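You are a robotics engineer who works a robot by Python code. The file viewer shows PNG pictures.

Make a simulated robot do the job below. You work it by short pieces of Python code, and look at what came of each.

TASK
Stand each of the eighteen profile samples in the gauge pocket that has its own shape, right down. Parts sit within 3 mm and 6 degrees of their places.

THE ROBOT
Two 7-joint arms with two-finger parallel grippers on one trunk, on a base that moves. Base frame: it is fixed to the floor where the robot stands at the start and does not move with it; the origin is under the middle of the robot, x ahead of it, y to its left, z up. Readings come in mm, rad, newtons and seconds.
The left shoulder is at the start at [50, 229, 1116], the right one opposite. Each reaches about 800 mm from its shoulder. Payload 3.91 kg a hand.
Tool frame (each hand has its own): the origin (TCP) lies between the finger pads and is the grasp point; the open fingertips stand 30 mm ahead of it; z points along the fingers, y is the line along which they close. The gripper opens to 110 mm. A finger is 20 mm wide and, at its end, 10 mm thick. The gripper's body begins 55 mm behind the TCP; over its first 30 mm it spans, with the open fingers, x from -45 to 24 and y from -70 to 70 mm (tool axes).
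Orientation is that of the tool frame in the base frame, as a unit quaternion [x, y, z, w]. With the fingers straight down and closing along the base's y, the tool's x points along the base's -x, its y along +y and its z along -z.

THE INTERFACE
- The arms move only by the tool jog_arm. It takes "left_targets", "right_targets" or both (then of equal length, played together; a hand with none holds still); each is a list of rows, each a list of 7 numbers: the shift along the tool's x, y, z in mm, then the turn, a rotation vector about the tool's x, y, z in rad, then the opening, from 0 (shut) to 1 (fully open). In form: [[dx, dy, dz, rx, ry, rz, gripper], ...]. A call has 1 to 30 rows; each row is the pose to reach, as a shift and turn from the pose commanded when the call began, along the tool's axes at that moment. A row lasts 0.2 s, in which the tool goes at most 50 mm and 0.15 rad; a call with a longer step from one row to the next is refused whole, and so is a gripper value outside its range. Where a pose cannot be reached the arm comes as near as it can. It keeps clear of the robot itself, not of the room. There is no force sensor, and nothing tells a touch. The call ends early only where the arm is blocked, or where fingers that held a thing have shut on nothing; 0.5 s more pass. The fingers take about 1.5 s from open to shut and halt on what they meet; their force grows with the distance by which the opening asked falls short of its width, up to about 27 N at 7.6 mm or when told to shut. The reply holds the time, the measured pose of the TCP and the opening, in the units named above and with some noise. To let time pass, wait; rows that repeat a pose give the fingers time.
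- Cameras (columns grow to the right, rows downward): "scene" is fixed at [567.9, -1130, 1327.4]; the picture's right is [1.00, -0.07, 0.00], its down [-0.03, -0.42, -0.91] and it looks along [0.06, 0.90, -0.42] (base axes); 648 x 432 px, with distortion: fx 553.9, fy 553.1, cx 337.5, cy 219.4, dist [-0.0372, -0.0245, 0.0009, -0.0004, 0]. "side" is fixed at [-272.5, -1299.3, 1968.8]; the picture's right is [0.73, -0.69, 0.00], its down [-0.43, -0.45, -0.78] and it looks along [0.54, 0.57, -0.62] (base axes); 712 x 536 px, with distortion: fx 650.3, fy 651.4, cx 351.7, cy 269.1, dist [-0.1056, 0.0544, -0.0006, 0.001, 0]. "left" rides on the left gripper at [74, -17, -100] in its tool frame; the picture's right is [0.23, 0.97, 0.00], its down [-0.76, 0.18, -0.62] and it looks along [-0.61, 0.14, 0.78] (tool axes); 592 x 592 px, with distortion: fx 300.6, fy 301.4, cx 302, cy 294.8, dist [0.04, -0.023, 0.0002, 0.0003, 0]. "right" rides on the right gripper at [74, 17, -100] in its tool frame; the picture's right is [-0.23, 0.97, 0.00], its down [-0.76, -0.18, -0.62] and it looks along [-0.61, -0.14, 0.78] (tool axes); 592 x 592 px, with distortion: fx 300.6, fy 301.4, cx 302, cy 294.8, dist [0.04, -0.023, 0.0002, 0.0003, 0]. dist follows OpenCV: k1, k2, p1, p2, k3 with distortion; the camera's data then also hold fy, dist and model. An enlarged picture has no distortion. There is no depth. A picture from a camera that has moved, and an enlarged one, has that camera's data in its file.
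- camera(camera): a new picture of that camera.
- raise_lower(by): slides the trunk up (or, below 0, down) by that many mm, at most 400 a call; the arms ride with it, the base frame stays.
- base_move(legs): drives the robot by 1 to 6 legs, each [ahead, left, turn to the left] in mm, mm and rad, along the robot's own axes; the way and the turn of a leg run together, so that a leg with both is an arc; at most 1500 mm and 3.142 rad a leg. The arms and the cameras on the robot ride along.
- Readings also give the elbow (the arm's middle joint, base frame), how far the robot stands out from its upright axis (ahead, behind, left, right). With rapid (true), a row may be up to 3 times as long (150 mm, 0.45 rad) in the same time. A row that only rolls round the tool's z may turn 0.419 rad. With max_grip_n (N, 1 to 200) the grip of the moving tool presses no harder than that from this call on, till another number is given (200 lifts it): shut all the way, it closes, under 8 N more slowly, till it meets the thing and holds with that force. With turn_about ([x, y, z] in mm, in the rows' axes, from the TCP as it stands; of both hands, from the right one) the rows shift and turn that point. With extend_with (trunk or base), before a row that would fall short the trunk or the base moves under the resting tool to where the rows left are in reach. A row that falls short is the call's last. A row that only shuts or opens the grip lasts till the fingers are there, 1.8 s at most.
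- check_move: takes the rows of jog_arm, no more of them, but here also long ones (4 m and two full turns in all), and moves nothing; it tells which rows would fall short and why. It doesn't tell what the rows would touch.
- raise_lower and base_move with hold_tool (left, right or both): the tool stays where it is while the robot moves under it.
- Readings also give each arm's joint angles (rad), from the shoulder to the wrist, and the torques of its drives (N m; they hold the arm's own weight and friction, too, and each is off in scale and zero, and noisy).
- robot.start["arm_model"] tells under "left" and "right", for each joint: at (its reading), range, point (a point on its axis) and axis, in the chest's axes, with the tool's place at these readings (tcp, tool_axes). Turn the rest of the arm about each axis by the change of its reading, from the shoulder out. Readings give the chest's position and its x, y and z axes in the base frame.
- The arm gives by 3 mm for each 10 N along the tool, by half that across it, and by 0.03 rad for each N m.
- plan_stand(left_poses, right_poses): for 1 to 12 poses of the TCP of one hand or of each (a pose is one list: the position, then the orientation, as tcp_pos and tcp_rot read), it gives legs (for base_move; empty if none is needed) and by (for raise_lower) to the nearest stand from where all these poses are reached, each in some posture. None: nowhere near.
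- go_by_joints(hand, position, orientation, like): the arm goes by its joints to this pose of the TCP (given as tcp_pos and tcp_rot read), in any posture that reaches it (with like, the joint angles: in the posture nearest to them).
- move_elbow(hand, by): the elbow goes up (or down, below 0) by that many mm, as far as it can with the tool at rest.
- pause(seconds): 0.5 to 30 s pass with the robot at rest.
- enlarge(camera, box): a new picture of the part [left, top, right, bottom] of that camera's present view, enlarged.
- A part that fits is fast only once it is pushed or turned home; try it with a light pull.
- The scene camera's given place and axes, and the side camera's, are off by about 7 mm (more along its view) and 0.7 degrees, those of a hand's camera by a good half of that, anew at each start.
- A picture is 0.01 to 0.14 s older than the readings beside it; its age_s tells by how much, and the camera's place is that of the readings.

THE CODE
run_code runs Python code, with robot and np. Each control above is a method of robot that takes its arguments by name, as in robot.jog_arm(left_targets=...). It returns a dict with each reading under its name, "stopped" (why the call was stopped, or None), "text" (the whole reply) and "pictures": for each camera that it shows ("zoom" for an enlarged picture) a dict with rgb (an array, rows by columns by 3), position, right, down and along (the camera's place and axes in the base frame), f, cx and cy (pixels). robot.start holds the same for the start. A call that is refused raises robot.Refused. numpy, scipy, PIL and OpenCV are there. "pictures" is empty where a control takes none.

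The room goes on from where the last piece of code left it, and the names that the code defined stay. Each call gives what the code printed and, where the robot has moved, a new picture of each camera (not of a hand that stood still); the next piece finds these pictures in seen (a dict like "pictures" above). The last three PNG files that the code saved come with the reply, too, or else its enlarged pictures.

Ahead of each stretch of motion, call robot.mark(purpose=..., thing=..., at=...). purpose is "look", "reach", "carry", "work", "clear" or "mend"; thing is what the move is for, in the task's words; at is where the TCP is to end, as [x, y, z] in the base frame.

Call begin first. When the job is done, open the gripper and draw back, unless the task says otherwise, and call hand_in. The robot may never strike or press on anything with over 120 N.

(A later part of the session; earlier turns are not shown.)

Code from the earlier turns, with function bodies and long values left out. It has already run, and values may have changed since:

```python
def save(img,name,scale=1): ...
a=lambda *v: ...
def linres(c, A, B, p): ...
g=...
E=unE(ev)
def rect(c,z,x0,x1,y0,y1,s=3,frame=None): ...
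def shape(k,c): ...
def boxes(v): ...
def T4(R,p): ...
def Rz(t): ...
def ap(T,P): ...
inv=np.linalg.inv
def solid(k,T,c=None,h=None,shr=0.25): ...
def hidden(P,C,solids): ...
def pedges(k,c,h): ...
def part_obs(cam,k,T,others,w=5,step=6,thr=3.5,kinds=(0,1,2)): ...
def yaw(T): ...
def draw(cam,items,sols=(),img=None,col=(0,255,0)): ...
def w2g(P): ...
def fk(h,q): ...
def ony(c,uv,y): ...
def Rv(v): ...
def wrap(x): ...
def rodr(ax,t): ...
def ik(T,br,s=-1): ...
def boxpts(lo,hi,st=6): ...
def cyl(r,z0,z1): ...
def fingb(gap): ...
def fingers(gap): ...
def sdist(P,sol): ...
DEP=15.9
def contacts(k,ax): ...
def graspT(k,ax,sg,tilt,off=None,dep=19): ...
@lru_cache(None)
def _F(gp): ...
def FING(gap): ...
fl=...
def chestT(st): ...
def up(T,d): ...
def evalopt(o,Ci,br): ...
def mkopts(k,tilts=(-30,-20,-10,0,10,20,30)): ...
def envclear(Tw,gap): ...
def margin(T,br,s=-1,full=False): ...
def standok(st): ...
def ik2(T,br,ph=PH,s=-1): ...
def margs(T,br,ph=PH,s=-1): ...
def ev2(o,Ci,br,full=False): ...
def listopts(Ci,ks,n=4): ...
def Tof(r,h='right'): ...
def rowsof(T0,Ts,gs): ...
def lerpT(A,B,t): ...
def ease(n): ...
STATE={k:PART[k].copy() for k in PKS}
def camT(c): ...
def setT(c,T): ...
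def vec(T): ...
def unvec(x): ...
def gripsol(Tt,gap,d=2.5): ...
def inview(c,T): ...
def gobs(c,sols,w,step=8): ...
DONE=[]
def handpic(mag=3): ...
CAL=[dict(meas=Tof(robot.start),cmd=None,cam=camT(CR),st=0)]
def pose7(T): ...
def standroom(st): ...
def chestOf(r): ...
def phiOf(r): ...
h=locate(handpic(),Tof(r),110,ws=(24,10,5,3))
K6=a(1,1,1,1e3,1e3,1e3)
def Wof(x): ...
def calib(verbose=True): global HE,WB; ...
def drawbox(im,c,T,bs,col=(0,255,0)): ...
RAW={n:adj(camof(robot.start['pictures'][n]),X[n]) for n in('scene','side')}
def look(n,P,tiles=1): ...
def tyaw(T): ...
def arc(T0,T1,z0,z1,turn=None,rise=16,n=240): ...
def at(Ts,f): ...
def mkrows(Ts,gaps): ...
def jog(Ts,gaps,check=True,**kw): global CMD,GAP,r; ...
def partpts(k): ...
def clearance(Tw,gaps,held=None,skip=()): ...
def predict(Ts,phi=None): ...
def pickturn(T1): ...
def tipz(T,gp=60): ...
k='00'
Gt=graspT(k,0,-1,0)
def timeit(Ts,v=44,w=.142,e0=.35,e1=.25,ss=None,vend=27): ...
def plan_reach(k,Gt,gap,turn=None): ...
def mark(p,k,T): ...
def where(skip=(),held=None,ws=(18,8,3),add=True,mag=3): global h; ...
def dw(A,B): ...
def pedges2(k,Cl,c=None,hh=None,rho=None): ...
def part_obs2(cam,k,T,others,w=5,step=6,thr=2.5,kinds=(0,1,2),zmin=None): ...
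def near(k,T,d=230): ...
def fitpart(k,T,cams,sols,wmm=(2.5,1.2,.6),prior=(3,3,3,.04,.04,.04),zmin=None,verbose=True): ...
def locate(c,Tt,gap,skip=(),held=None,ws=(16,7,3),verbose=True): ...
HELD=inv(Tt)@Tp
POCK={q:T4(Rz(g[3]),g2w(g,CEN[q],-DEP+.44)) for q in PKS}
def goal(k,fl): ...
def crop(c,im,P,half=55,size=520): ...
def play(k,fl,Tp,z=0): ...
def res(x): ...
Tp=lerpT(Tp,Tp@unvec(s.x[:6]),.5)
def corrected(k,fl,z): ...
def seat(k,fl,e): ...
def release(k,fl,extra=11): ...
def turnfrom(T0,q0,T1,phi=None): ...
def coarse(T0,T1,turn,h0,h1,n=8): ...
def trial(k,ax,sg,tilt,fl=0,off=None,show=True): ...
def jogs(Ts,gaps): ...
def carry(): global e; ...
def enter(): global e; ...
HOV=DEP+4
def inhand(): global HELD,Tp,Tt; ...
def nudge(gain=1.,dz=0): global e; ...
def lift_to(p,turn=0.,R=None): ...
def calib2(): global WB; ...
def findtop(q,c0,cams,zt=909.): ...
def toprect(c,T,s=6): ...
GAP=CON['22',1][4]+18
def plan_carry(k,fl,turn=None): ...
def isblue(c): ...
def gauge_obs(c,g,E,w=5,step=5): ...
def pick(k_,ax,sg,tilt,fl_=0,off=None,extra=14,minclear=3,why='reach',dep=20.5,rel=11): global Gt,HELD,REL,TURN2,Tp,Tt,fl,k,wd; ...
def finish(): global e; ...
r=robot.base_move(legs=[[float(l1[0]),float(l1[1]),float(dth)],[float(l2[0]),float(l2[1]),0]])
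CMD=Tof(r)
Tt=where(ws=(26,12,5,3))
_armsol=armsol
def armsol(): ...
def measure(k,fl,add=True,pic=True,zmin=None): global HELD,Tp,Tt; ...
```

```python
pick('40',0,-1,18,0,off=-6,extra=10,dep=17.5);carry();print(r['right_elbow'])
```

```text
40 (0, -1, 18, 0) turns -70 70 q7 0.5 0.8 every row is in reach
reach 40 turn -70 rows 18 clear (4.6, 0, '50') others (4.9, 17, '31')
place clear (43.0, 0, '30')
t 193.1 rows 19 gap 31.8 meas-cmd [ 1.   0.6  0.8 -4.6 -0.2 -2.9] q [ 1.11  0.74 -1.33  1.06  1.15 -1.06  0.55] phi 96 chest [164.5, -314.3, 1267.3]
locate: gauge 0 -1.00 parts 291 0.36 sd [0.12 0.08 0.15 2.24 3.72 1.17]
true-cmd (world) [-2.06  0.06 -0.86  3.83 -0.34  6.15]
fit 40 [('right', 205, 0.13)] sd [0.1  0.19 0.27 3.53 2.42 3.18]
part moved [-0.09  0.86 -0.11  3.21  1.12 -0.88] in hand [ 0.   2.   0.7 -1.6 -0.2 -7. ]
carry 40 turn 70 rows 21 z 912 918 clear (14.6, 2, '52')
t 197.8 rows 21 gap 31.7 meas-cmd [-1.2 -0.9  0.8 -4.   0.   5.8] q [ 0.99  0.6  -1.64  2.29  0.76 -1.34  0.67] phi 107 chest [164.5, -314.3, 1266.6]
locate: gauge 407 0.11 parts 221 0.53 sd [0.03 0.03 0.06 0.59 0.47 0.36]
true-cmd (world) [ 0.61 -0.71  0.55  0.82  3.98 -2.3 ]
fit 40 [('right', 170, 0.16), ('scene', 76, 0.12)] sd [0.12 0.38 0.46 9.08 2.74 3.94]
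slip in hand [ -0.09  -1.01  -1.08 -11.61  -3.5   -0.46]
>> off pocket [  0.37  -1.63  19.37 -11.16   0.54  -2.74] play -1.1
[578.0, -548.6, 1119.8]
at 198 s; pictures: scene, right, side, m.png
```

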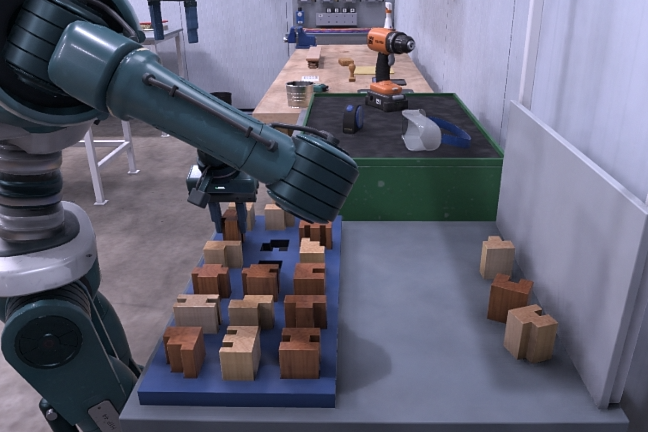

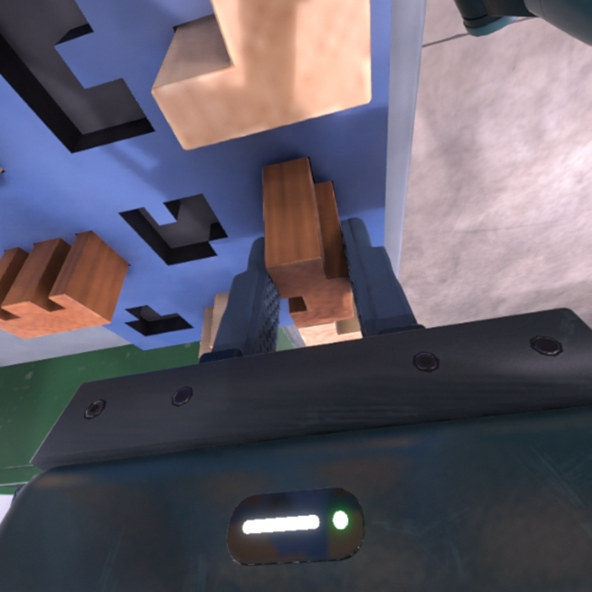

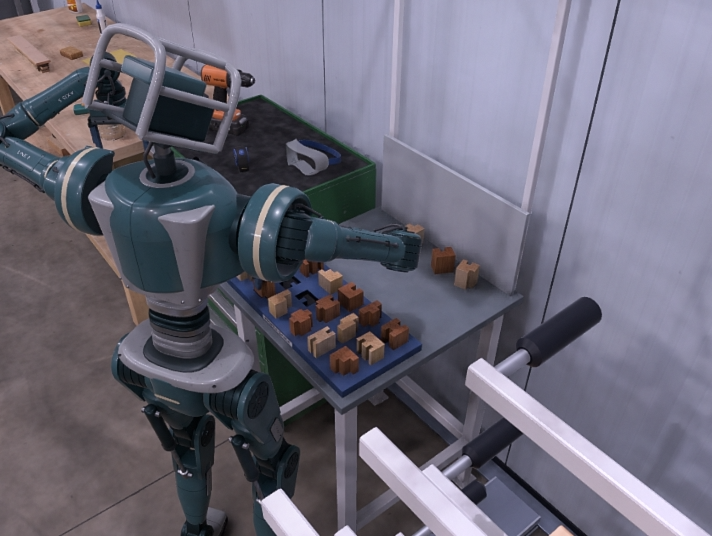

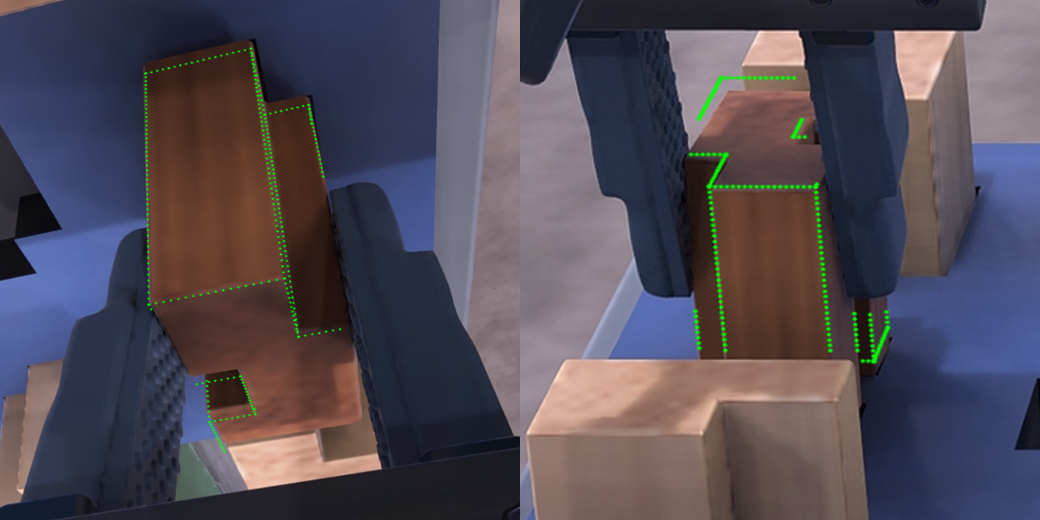

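```python
def inliers(k,T,cams,sols,zmin=None):
    n=0;m=0
    for c in cams:
        s=((T[:3,3]+[0,0,35]-c['C'])@c['R'][2])/c['f'];A,B,p,wt,i=part_obs2(c,k,T,sols,w=max(2,int(np.ceil(.8/s))),step=max(4,1.2/s),zmin=zmin)
        if len(p): n+=(wt*(np.abs(linres(c,ap(T,A),ap(T,B),p))*s<.3)).sum()
    return n
def refit(k,cams,sols,zmin=None):
    best=(-1,)
    for ang in(-.12,-.08,-.04,0,.04,.08,.12):
        for dz in(0,2.5):
            T=Tt@T4(np.eye(3),[0,0,17+dz])@T4(Rv([0,ang,0]),[0,0,0])@T4(np.eye(3),[0,0,-17])@HELD
            T=fitpart(k,T,cams,sols,zmin=zmin,verbose=False,prior=(3,3,3,.06,.06,.04));n=inliers(k,T,cams,sols,zmin)
            if n>best[0]: best=(n,T)
    print('inliers',best[0]);return fitpart(k,best[1],cams,sols,zmin=zmin,wmm=(1.2,.6))
P=Tp[:3,3]+[0,0,28];sols=near(k,Tp)+[gripsol(Tt,r['right_finger_gap'],1.5)];cams=[h,look('scene',P)];cd=look('side',P)
print(inliers(k,Tp,cams,sols));Tp=refit(k,cams,sols);HELD=inv(Tt)@Tp
e=vec(inv(POCK[k])@Tp)*K6;print(e,'in hand',vec(Gt@HELD)*K6,'lowest corner over rim',ap(Tp,np.c_[shape(k,.6),np.full(len(E[k]),-.4)])[:,2].min()-g[2])
save(np.hstack([crop(c,draw(c,[(k,Tp)],sols),P) for c in cams+[cd]]),'m.png')
```

```text
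138.35000000000002
inliers 204.0
fit 40 [('right', 220, 0.09), ('scene', 113, 0.09)] sd [0.07 0.13 0.1  3.36 1.83 2.45]
[  0.467  -3.014  16.98  -49.728   3.548 -11.177] in hand [  0.021  -0.353  -2.739 -51.721  -0.6   -16.018] lowest corner over rim -0.37499710963788857
at 198 s; pictures: m.png
```

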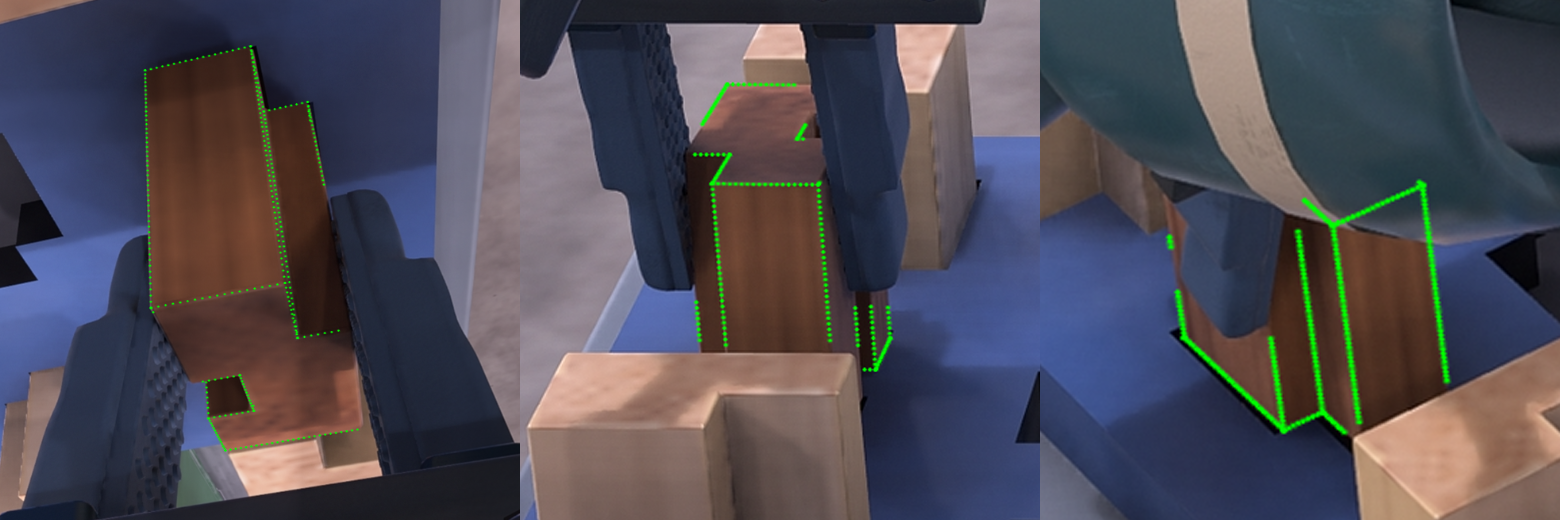

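```python
T1=corrected(k,fl,DEP+2.6);print(dw(T1,CMD))
mark('mend',k,T1);jog([up(lerpT(CMD,T1,.5),.6),T1],[GAP]*2)
e,cams,sols=measure(k,fl,add=False);print(inliers(k,Tp,cams,sols))
```

```text
[-0.54  0.09  0.93 49.19 -8.1  11.19]
t 198.5 rows 2 gap 31.7 meas-cmd [-0.7 -1.4 -0.2  2.  -2.2 -1.6] q [ 0.98  0.63 -1.64  2.31  0.7  -1.3   0.66] phi 107 chest [164.5, -314.4, 1266.6]
locate: gauge 408 0.11 parts 222 0.53 sd [0.03 0.03 0.06 0.58 0.46 0.37]
true-cmd (world) [ 0.31 -0.77  0.2   2.18 -0.82  3.28]
fit 40 [('right', 249, 0.06)] sd [0.1  0.16 0.12 4.24 2.11 3.09]
slip in hand [-0.04 -0.   -0.11 -5.24  2.47  1.06]
>> off pocket [-0.13  0.04 18.1  -3.41 -2.32  6.41] play 0.26
145.2
at 199 s; pictures: scene, right, side, m.png
```

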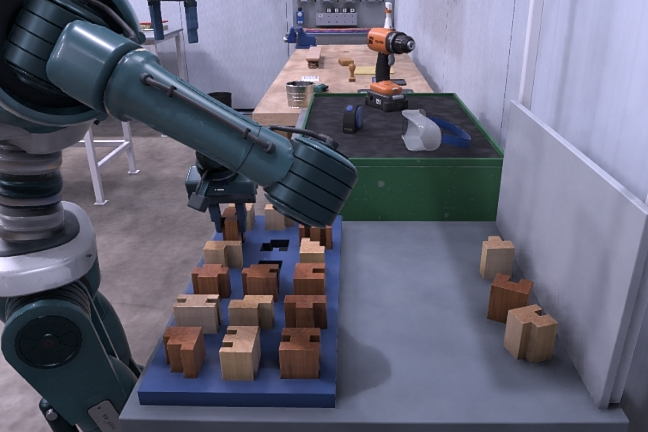

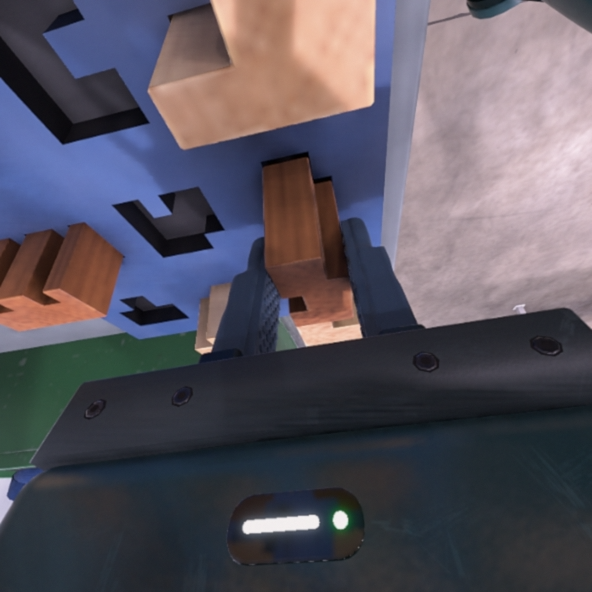

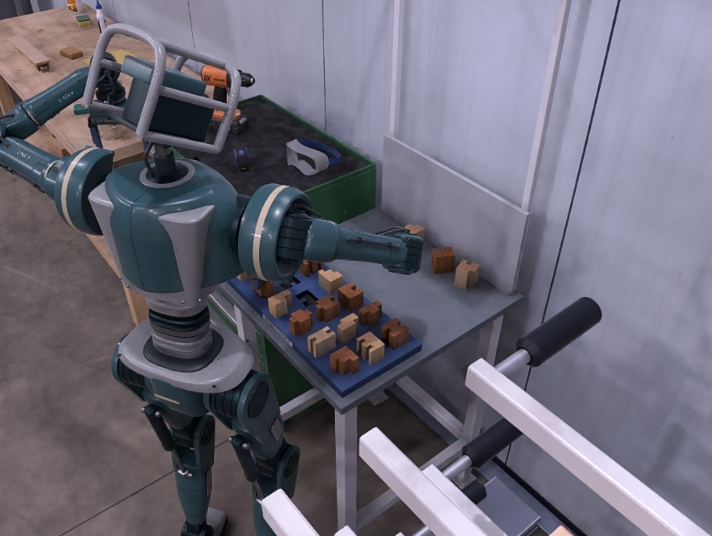

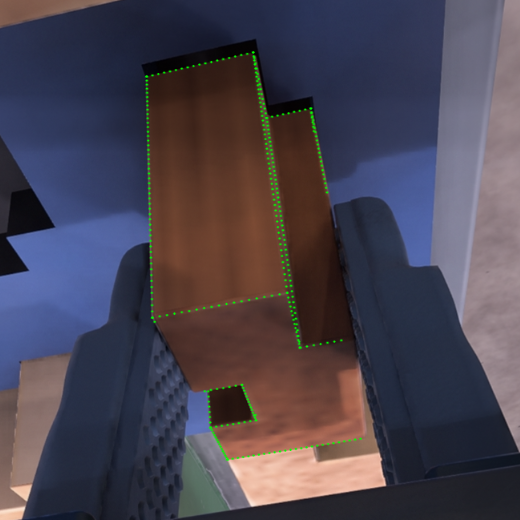

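```python
mark('carry',k,up(CMD,-e[2]))
if enter(): finish()
if DONE[-1]==k:
    calib2()
    for k_,o in[('31',(0,-1,0)),('31',(0,-1,8)),('31',(0,-1,8,0,0)),('31',(1,-1,30)),('31',(1,1,-30)),('52',(1,-1,20)),('52',(1,-1,16)),('41',(0,1,14))]: trial(k_,*o)
    for off in(-17,-13,0):
        for t in(0,8,14):
            G_=graspT('31',0,-1,t,off,20.5);print(off,t,clearance([STATE['31']@G_],[54],skip=['31']),clearance([goal('31',0)@G_],[51],skip=['31']))
```

```text
t 199.8 rows 4 gap 31.7 meas-cmd [-1.2  0.1  0.1  5.8  0.9 -2. ] q [ 0.96  0.63 -1.65  2.3   0.68 -1.29  0.67] phi 107 chest [164.6, -314.3, 1266.6]
locate: gauge 411 0.13 parts 231 0.56 sd [0.03 0.03 0.06 0.55 0.44 0.37]
true-cmd (world) [-0.46 -0.44 -0.62 -1.68 -4.54  1.6 ]
fit 40 [('right', 199, 0.1)] sd [0.14 0.42 0.21 3.28 2.86 3.96]
slip in hand [-0.02  0.07  0.02 -2.13  0.52  2.14]
>> off pocket [-0.55  0.12 10.55 -5.64 -3.51  0.46] play 0.02
t 201.1 rows 3 gap 31.7 meas-cmd [-0.5 -0.3 -0.4 -1.4 -1.8 -2.5] q [ 0.94  0.63 -1.66  2.27  0.66 -1.26  0.66] phi 107 chest [164.6, -314.4, 1266.6]
locate: gauge 399 0.14 parts 237 0.66 sd [0.03 0.03 0.05 0.51 0.43 0.37]
true-cmd (world) [-0.44 -0.05 -0.14  1.27 -0.41  2.4 ]
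fit 40 [('right', 176, 0.12)] sd [0.22 0.59 0.28 3.62 3.83 4.27]
slip in hand [ 0.01 -0.02  0.   -0.29 -0.33  0.66]
>> off pocket [-0.55  0.59 -0.07 -0.56  2.3   1.71] play -0.04
t 201.6 rows 1 gap 42.6 meas-cmd [-0.6 -0.4 -0.1 -0.  -0.4 -2.8] q [ 0.94  0.63 -1.66  2.27  0.66 -1.26  0.66] phi 107 chest [164.5, -314.3, 1266.6]
locate: gauge 395 0.15 parts 244 0.70 sd [0.03 0.03 0.05 0.51 0.43 0.37]
true-cmd (world) [-0.4   0.13 -0.28 -0.32 -1.1   1.82]
fit 40 [('right', 230, 0.08), ('scene', 112, 0.06)] sd [0.13 0.21 0.09 2.96 2.58 2.72]
>> seated 40 [-0.26  0.62 -0.29  1.05 -1.73 -4.8 ]
cmd frame shift [ 0.87  0.39 -0.21  0.66  0.95 -0.27] 8
31 (0, -1, 0, 0) turns -119 118 q7 1.1 0.4 every row is in reach
31 (0, -1, 8, 0) turns -119 118 q7 1.3 0.3 every row is in reach
31 (0, -1, 8, 0) turns -119 118 q7 1.2 0.4 every row is in reach
31 (1, -1, 30, 0) turns -29 118 q7 -0.6 -1.6 every row is in reach
31 (1, 1, -30, 0) turns -209 118 q7 2.5 1.5 every row is in reach
52 (1, -1, 20, 0) turns -88 178 q7 0.9 -1.7 every row is in reach
52 (1, -1, 16, 0) turns -88 178 q7 0.8 -1.7 every row is in reach
41 (0, 1, 14, 0) turns -72 251 q7 0.2 -2.7 every row is in reach
-17 0 (21.3, 0, 'panel/cabinet') (7.8, 0, '30')
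-17 8 (32.0, 0, 'panel/cabinet') (9.1, 0, '30')
-17 14 (36.1, 0, '41') (10.2, 0, '30')
-13 0 (17.8, 0, 'panel/cabinet') (6.1, 0, '30')
-13 8 (28.4, 0, 'panel/cabinet') (6.6, 0, '30')
-13 14 (33.1, 0, '41') (7.4, 0, '30')
0 0 (6.3, 0, 'panel/cabinet') (6.0, 0, '30')
0 8 (16.9, 0, 'panel/cabinet') (6.0, 0, '30')
0 14 (23.6, 0, '41') (6.0, 0, '30')
at 202 s; pictures: scene, right, side, m.png
```

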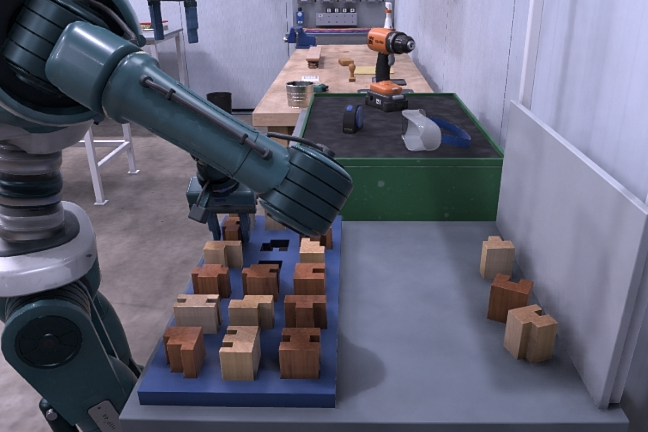

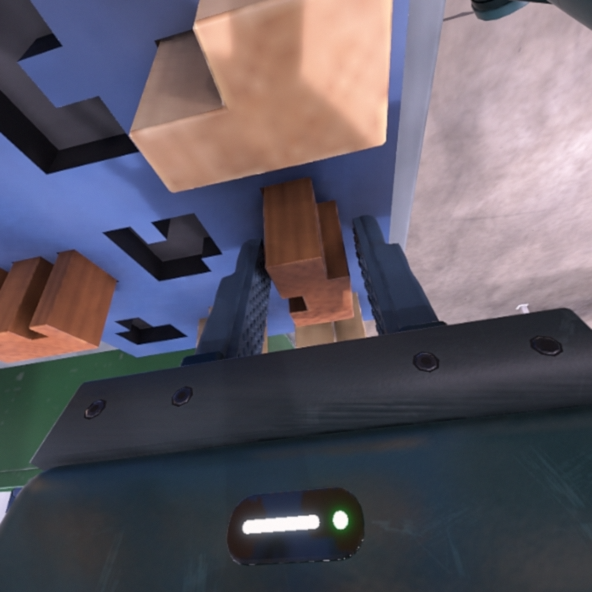

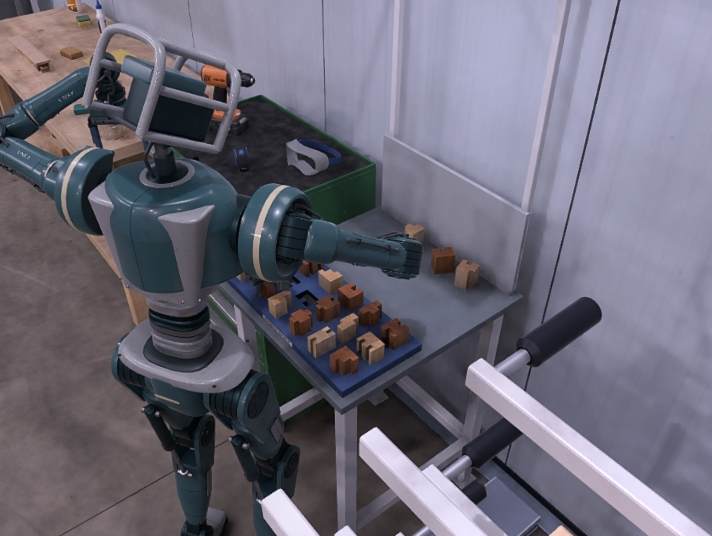

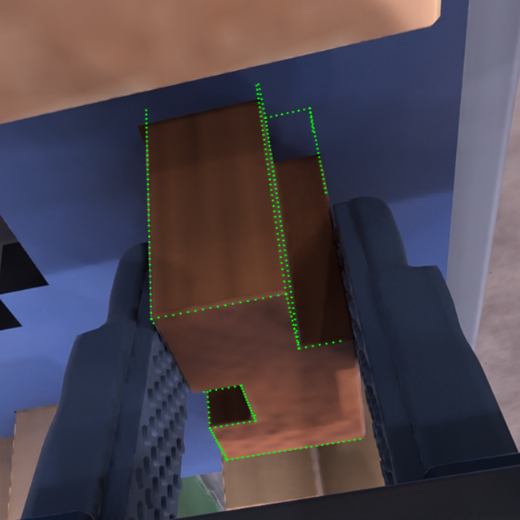

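```python
def carry():
    global e,Tp,HELD
    d=wrap(tyaw(inv(WB)@goal(k,fl)@inv(HELD))-tyaw(CMD)-TURN2)+TURN2;H0=HELD.copy()
    Ts=plan_carry(k,fl,d);mark('carry',k,up(Ts[-1],-HOV));jogs(Ts,[GAP]*len(Ts));e,cams,sols=measure(k,fl)
    s=np.abs(vec(inv(H0)@HELD)*K6)
    if s[:3].max()>.8 or s[3:].max()>7:
        Tp=refit(k,cams,sols);HELD=inv(Tt)@Tp;e=measure(k,fl,add=False)[0]
HOV=DEP+5
pick('31',0,-1,6,0,off=-15,rel=10);CAL.pop();carry();print(r['right_elbow'])
```

```text
31 (0, -1, 6, 0) turns -119 118 q7 1.2 0.3 every row is in reach
reach 31 turn -119 rows 21 clear (5.2, 0, '40') others (27.6, 17, 'panel/cabinet')
place clear (7.8, 0, '30')
t 207.2 rows 22 gap 39.3 meas-cmd [ 0.2  0.2  0.6 -1.4  3.9 -0.9] q [ 1.09  0.74 -1.23  0.94  1.18 -1.33  1.21] phi 99 chest [164.5, -314.3, 1267.2]
locate: gauge 0 -1.00 parts 96 0.13 sd [ 0.28  0.6   1.97 11.16  9.29  4.24]
true-cmd (world) [-1.23 -0.31  0.09  3.33 -0.43  2.84]
fit 31 [('right', 114, 0.08)] sd [0.15 0.18 0.38 3.33 3.44 4.36]
part moved [-0.   -0.94 -0.36  2.7  -0.84  4.38] in hand [ 0.1  1.5 -0.4  0.7 -0.3  1.5]
carry 31 turn 118 rows 21 z 872 926 clear (14.7, 20, '32')
t 211.9 rows 21 gap 39.3 meas-cmd [-0.2 -1.1  0.8  0.2 -1.5  1.2] q [ 0.97  0.91 -1.51  2.3   0.99 -1.41  0.36] phi 99 chest [164.6, -314.3, 1266.6]
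locate: gauge 42 0.11 parts 498 0.55 sd [0.05 0.05 0.05 0.55 1.19 0.52]
true-cmd (world) [ 0.91 -0.26 -0.29  1.19 -0.49 -0.54]
fit 31 [('right', 111, 0.07)] sd [0.27 0.21 0.49 4.35 6.26 6.81]
slip in hand [-0.06  0.05 -0.26 -3.9   0.17  2.01]
>> off pocket [ 0.9  -0.06 20.37 -2.67 -0.21  1.47] play -0.36
[561.5, -636.7, 1151.6]
at 212 s; pictures: scene, right, side, m.png
```

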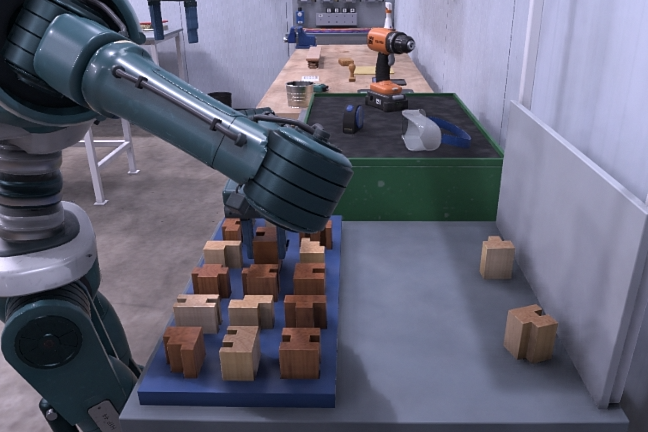

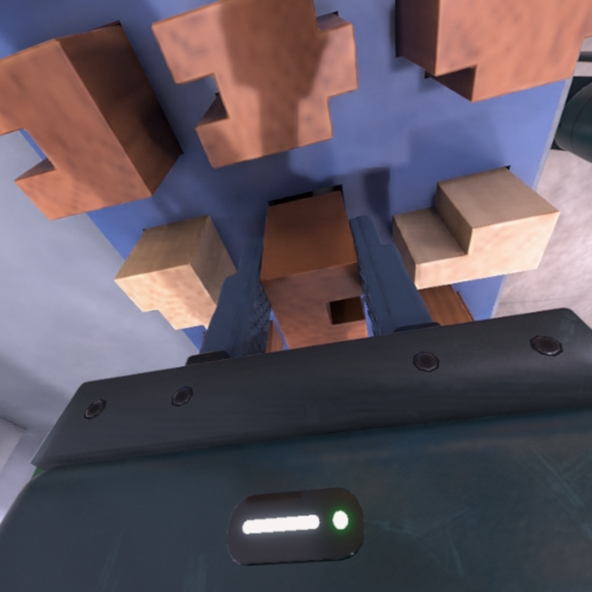

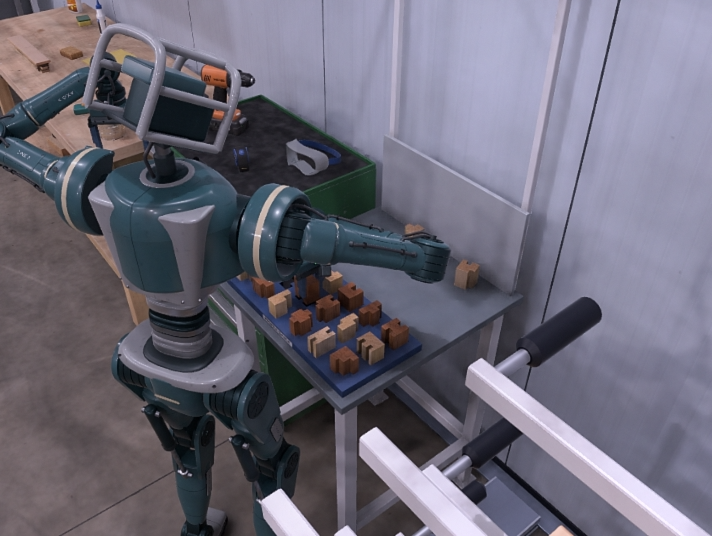

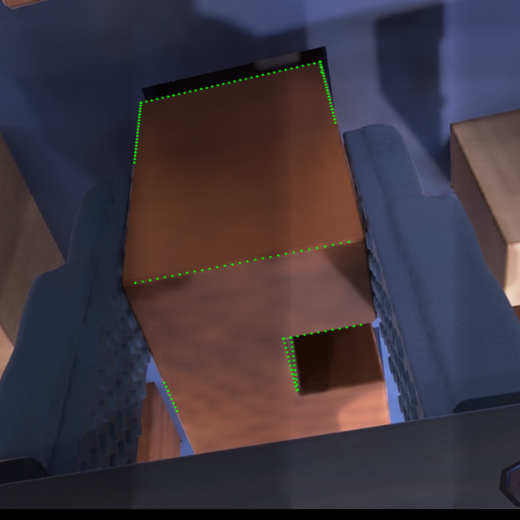

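```python
def armthin():
    return [(T,lo*np.array([f,f,.6]),hi*np.array([f,f,1])-a(0,0,20)) for (T,lo,hi),f in zip(_armsol(),(.66,.7))]+[(WB@chestOf(r),np.array([[-110,-170,-190],[-45,-285,-90]]),np.array([[140,170,110],[145,-160,100]]))]
def measure(k,fl,add=True,pic=True,zmin=None):
    global HELD,Tt,Tp
    Tt=where(skip=[k],held=(k,HELD),add=add);Tp=Tt@HELD
    sols=near(k,Tp)+[gripsol(Tt,r['right_finger_gap'],1.2)]+armthin();P=Tp[:3,3]+[0,0,28]
    cams=[h]+[look(n,P) for n in('scene','side') if not hidden(P+a([0,0,-10]),RAW[n]['C'],armthin()).any()]
    Tp=fitpart(k,Tp,cams,sols,zmin=zmin,prior=(1,1,1,.015,.015,.015));Hn=inv(Tt)@Tp;print('slip in hand',(vec(inv(HELD)@Hn)*K6).round(2));HELD=Hn
    e=vec(inv(POCK[k])@Tp@T4(Rz(np.pi*fl),[0,0,0]))*K6;print('>> off pocket',e.round(2),'play',play(k,fl,Tp))
    if pic: save(np.hstack([crop(c,draw(c,[(k,Tp)],sols),P) for c in cams]),'m.png')
    return e,cams,sols
e=measure(k,fl,add=False)[0]
```

```text
locate: gauge 42 0.10 parts 495 0.53 sd [0.05 0.05 0.05 0.55 1.19 0.52]
true-cmd (world) [ 0.91 -0.26 -0.29  1.14 -0.49 -0.55]
fit 31 [('right', 129, 0.08), ('scene', 33, 0.03)] sd [0.14 0.15 0.32 3.41 4.8  4.96]
slip in hand [ 0.01 -0.08  0.16  0.13 -0.48  0.14]
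>> off pocket [ 0.91 -0.14 20.53 -2.59 -0.69  1.61] play -0.37
at 212 s; pictures: m.png
```

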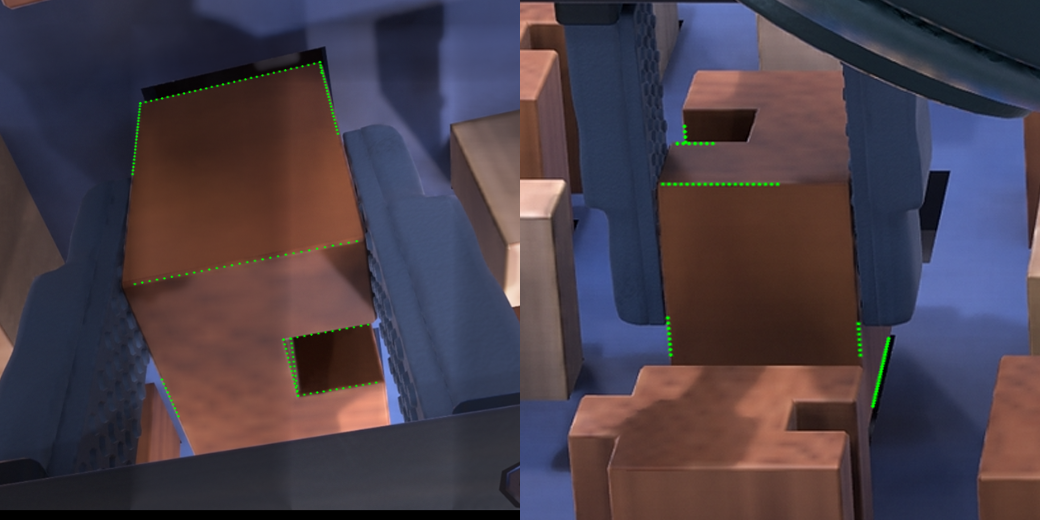

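```python
def armthin():
    return [(T,lo*np.array([f,f,.3]),hi*np.array([f,f,1])-a(0,0,45)) for (T,lo,hi),f in zip(_armsol(),(.55,.6))]+[(WB@chestOf(r),np.array([[-110,-170,-190],[-45,-285,-90]]),np.array([[140,170,110],[145,-160,100]]))]
e=measure(k,fl,add=False)[0]
if enter(): finish()
```

```text
locate: gauge 42 0.10 parts 498 0.57 sd [0.05 0.05 0.05 0.55 1.19 0.52]
true-cmd (world) [ 0.91 -0.26 -0.29  1.16 -0.48 -0.54]
fit 31 [('right', 131, 0.09), ('scene', 87, 0.06)] sd [0.12 0.1  0.12 2.42 3.34 4.43]
slip in hand [ 0.06 -0.15  0.38  2.39 -2.75 -2.64]
>> off pocket [ 0.97 -0.28 20.91 -0.18 -3.43 -1.02] play -0.42
t 212.9 rows 4 gap 39.3 meas-cmd [-0.6 -1.4 -0.4  2.4  0.2  2. ] q [ 0.96  0.9  -1.52  2.28  0.96 -1.4   0.36] phi 99 chest [164.5, -314.3, 1266.6]
locate: gauge 29 0.14 parts 505 0.52 sd [0.08 0.05 0.06 0.54 1.62 0.56]
true-cmd (world) [ 0.22  0.43 -0.33 -0.33 -4.49 -1.67]
fit 31 [('right', 82, 0.15), ('scene', 74, 0.04), ('side', 23, 0.06)] sd [0.25 0.27 0.13 3.05 5.81 7.13]
slip in hand [-0.01  0.22  0.51  6.32 -0.02  2.25]
>> off pocket [-0.5   0.78 11.86  5.2  -4.15  1.14] play -0.22
t 213.9 rows 3 gap 39.3 meas-cmd [ 0.7 -0.2  0.4  1.7  0.5  1.3] q [ 0.93  0.9  -1.53  2.25  0.94 -1.37  0.35] phi 99 chest [164.3, -314.3, 1266.6]
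locate: gauge 26 0.06 parts 477 0.64 sd [0.1  0.04 0.06 0.49 1.72 0.58]
true-cmd (world) [ 0.2  -0.18  0.39  1.71  0.23 -1.39]
fit 31 [('right', 87, 0.2), ('scene', 74, 0.03), ('side', 17, 0.05)] sd [0.36 0.42 0.18 3.57 7.05 7.7 ]
slip in hand [-0.03 -0.21 -0.25 -1.19  1.63 -0.4 ]
>> off pocket [-0.53 -0.32 -0.1   3.03  4.44  0.44] play 0.04
t 214.7 rows 1 gap 49.6 meas-cmd [-0.5 -0.3  0.2 -1.3 -2.2  1.5] q [ 0.93  0.9  -1.53  2.25  0.94 -1.37  0.35] phi 99 chest [164.5, -314.3, 1266.5]
locate: gauge 20 0.11 parts 461 0.64 sd [0.1  0.05 0.07 0.51 1.72 0.6 ]
true-cmd (world) [ 0.08 -0.16 -0.85  0.24 -0.88 -1.6 ]
fit 31 [('right', 157, 0.11), ('scene', 124, 0.05)] sd [0.17 0.19 0.09 2.6  3.08 2.85]
>> seated 31 [-0.49 -0.23 -0.23  0.78 -0.83 -1.88]
at 215 s; pictures: scene, right, side, m.png
```

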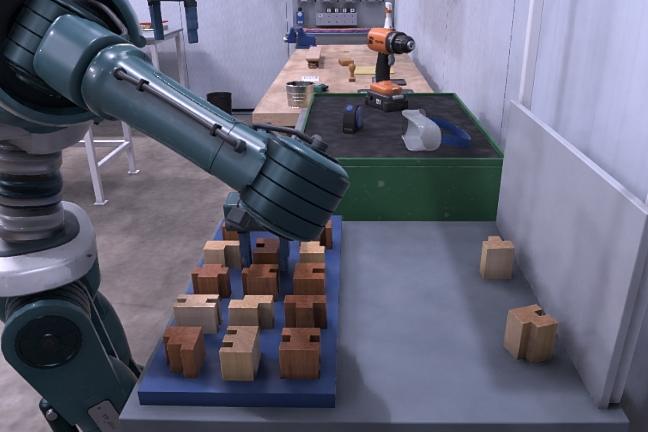

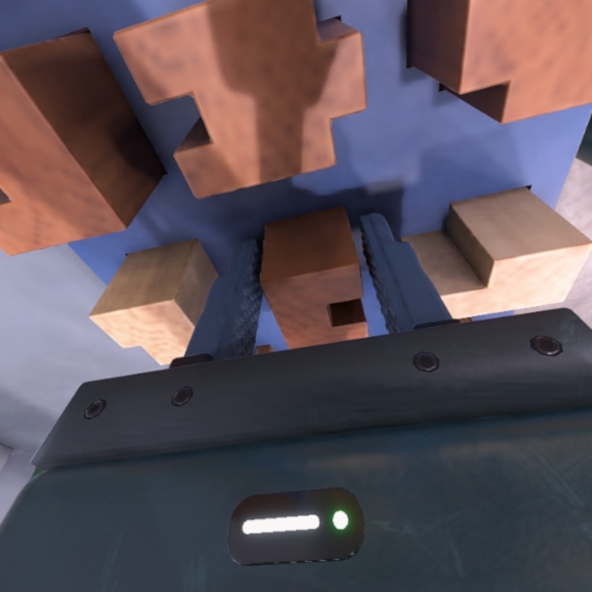

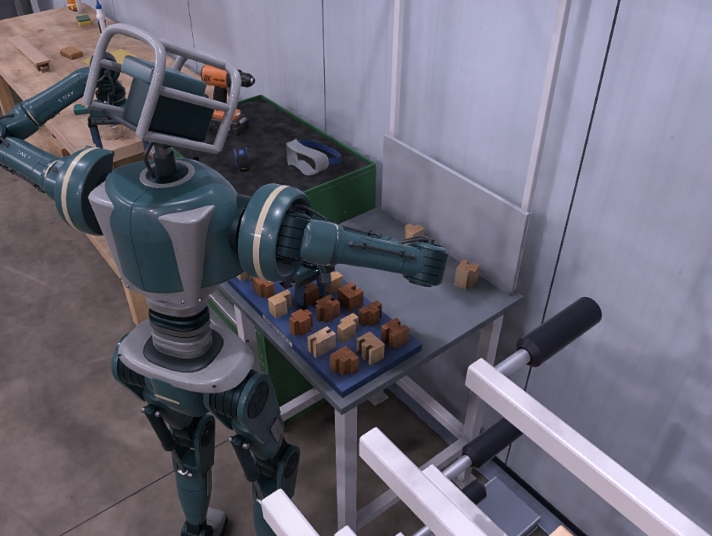

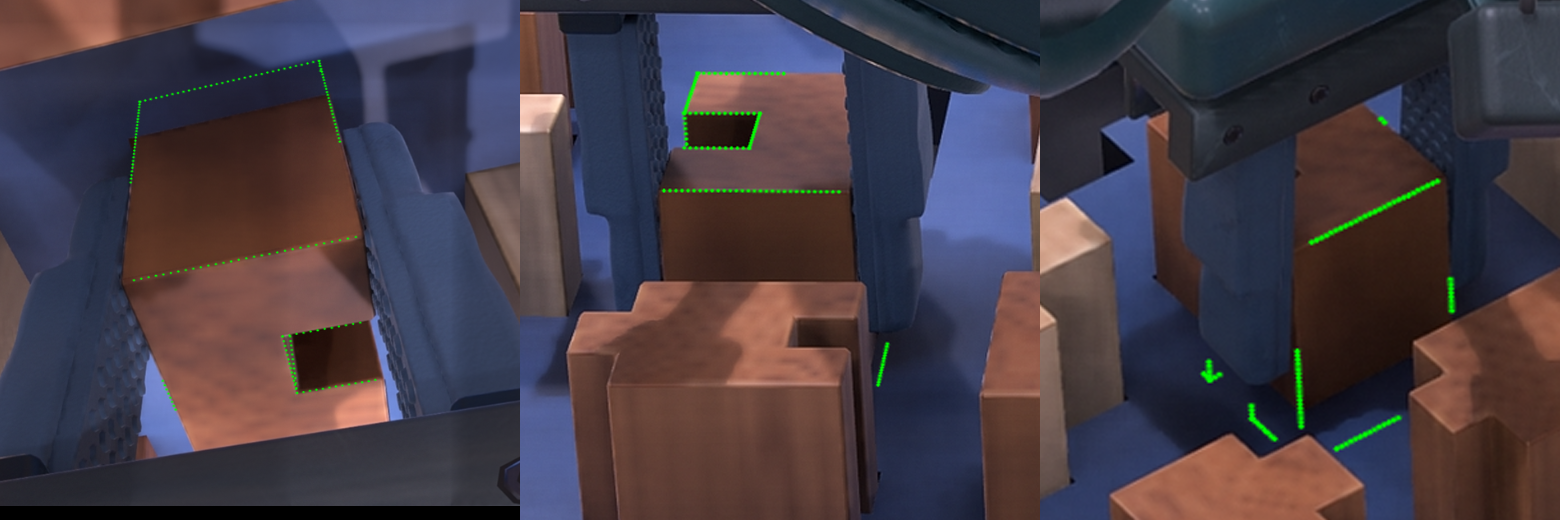

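```python
calib2();pick('52',1,-1,17);CAL.pop();carry();print(r['right_elbow'])
```

```text
cmd frame shift [ 0.94  0.36 -0.33  0.92  0.78 -0.29] 10
52 (1, -1, 17, 0) turns -88 178 q7 0.9 -1.7 every row is in reach
reach 52 turn -88 rows 17 clear (5.0, 0, '31') others (11.7, 0, '30')
place clear (26.0, 0, '42')
t 219.5 rows 18 gap 45.5 meas-cmd [-0.7  0.7  1.7 -2.4  2.4  3.1] q [ 1.15  0.43 -1.25  0.71  1.   -1.16  0.82] phi 105 chest [164.5, -314.4, 1266.7]
locate: gauge 0 -1.00 parts 0 -1.00 sd [ 3.  3.  3. 20. 20. 20.]
true-cmd (world) [ 0.61  0.34 -0.69  1.68  1.11 -1.15]
fit 52 [('right', 231, 0.06)] sd [0.14 0.09 0.18 2.2  3.11 3.26]
part moved [ 0.47  0.49  0.83  2.34  2.13 -1.06] in hand [ 0.1 -0.1  1.5 -0.6 -1.1  0.1]
carry 52 turn 178 rows 26 z 872 888 clear (21.5, 36, '42')
t 225.4 rows 26 gap 45.5 meas-cmd [ 0.3 -0.5 -0.5 -1.7  1.7 -3. ] q [ 1.17  0.28 -1.45  1.26  1.5  -1.49 -1.66] phi 103 chest [164.5, -314.4, 1267.2]
locate: gauge 107 0.05 parts 167 0.77 sd [0.03 0.09 0.13 2.53 1.33 0.48]
true-cmd (world) [-0.39 -1.26 -0.29  0.82 -0.47 -1.22]
fit 52 [('right', 262, 0.06), ('scene', 139, 0.06)] sd [0.08 0.08 0.07 2.01 2.01 2.49]
slip in hand [ 0.14 -0.01  0.07  0.11 -0.2  -0.4 ]
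>> off pocket [-0.11 -1.25 20.68  0.97 -0.59 -1.62] play -0.71
[589.8, -440.5, 1150.5]
at 225 s; pictures: scene, right, side, m.png
```

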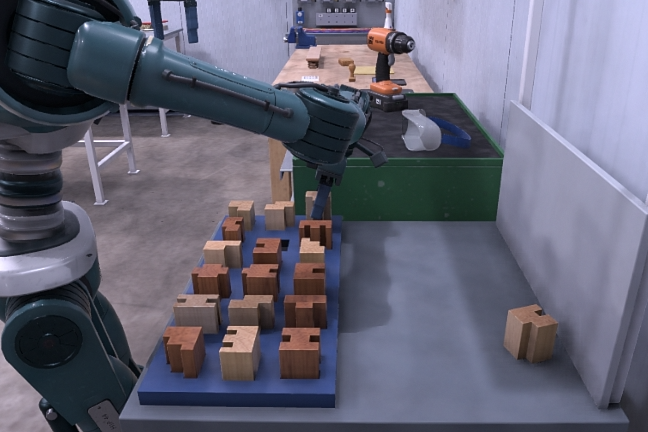

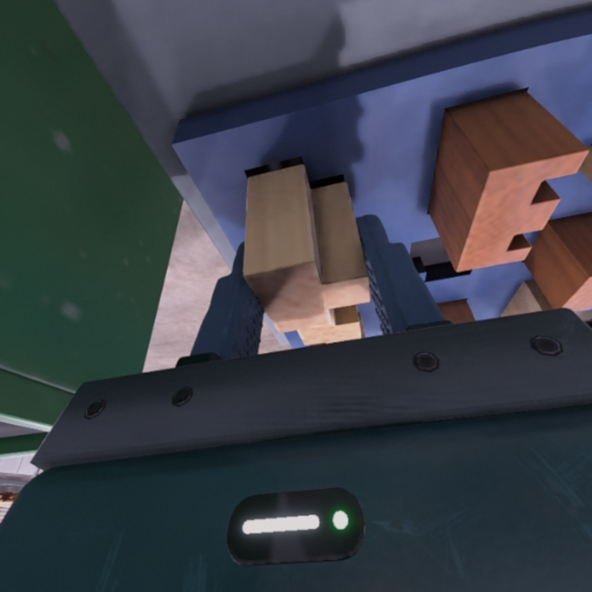

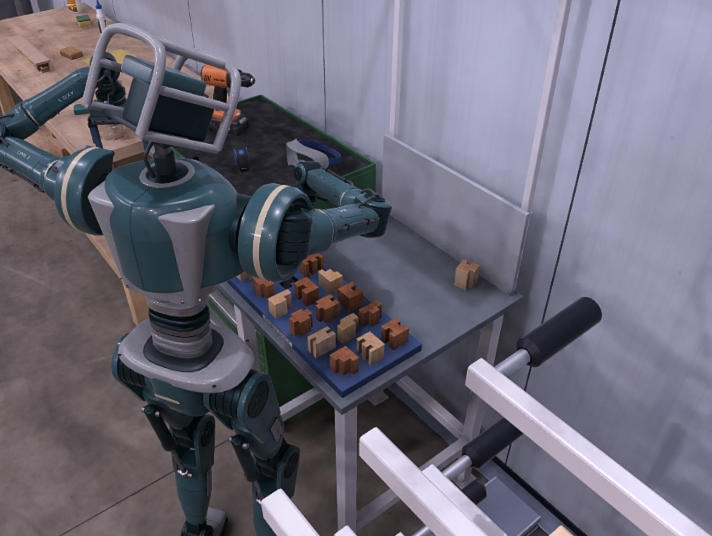

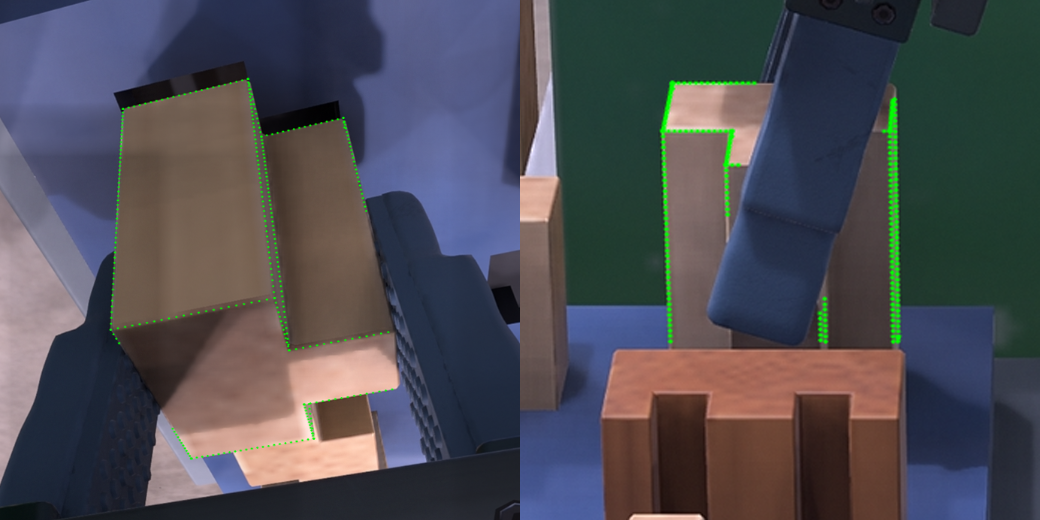

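```python
if enter(): finish()
if DONE[-1]==k:
    calib2()
    for t in(12,16,20):
        trial('41',0,1,t);G_=graspT('41',0,1,t,None,19);print(clearance([STATE['41']@G_],[62],skip=['41']),clearance([goal('41',0)@G_],[57],skip=['41']))
```

```text
t 226.5 rows 4 gap 45.5 meas-cmd [ 0.9  0.7 -0.6 -2.3  2.3 -1.4] q [ 1.16  0.27 -1.45  1.23  1.49 -1.48 -1.68] phi 103 chest [164.7, -314.2, 1267.1]
locate: gauge 92 0.05 parts 156 0.77 sd [0.04 0.08 0.15 2.94 1.37 0.61]
true-cmd (world) [-0.58 -0.84  0.31  1.59 -0.49 -0.98]
fit 52 [('right', 209, 0.07), ('scene', 117, 0.04)] sd [0.12 0.12 0.07 2.56 2.7  2.79]
slip in hand [-0.05 -0.03  0.05 -0.28  0.21  3.23]
>> off pocket [-0.28  0.42 12.04  0.49  0.26  3.47] play 0.08
t 227.4 rows 3 gap 45.5 meas-cmd [-0.1 -1.4 -1.6 -0.3  2.1 -1.5] q [ 1.14  0.26 -1.46  1.21  1.48 -1.46 -1.7 ] phi 104 chest [164.4, -314.4, 1267.2]
locate: gauge 82 0.04 parts 89 0.65 sd [0.07 0.07 0.16 3.68 1.83 0.82]
true-cmd (world) [-0.79 -0.57  0.85  1.69 -1.72  1.43]
fit 52 [('right', 180, 0.11), ('scene', 89, 0.05)] sd [0.18 0.15 0.08 3.16 3.76 3.  ]
slip in hand [ 0.17 -0.07  0.06 -0.46  0.27 -1.38]
>> off pocket [-0.14  0.39  0.   -0.01 -0.83  2.77] play 0.12
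t 228.0 rows 1 gap 56.4 meas-cmd [-0.2 -1.4 -1.6 -0.3  2.1 -1.5] q [ 1.14  0.26 -1.46  1.21  1.48 -1.46 -1.69] phi 104 chest [164.5, -314.3, 1267.2]
locate: gauge 68 0.04 parts 88 0.68 sd [0.12 0.08 0.2  4.3  3.56 0.96]
true-cmd (world) [-0.86 -0.58  0.88  3.31 -1.89  0.77]
fit 52 [('right', 202, 0.09), ('scene', 86, 0.03)] sd [0.16 0.13 0.08 2.76 3.55 2.67]
>> seated 52 [-0.19  0.39 -0.08  1.02 -0.55  0.48]
cmd frame shift [ 0.87  0.3  -0.28  1.12  0.58 -0.15] 12
41 (0, 1, 12, 0) turns -161 251 q7 0.2 -2.7 every row is in reach
(18.6, 0, 'panel/cabinet') (2.8, 0, '42')
41 (0, 1, 16, 0) turns -161 251 q7 0.3 -2.7 every row is in reach
(24.4, 0, 'panel/cabinet') (2.8, 0, '42')
41 (0, 1, 20, 0) turns -161 251 q7 0.3 -2.7 every row is in reach
(27.4, 0, 'panel/cabinet') (2.8, 0, '42')
at 228 s; pictures: scene, right, side, m.png
```

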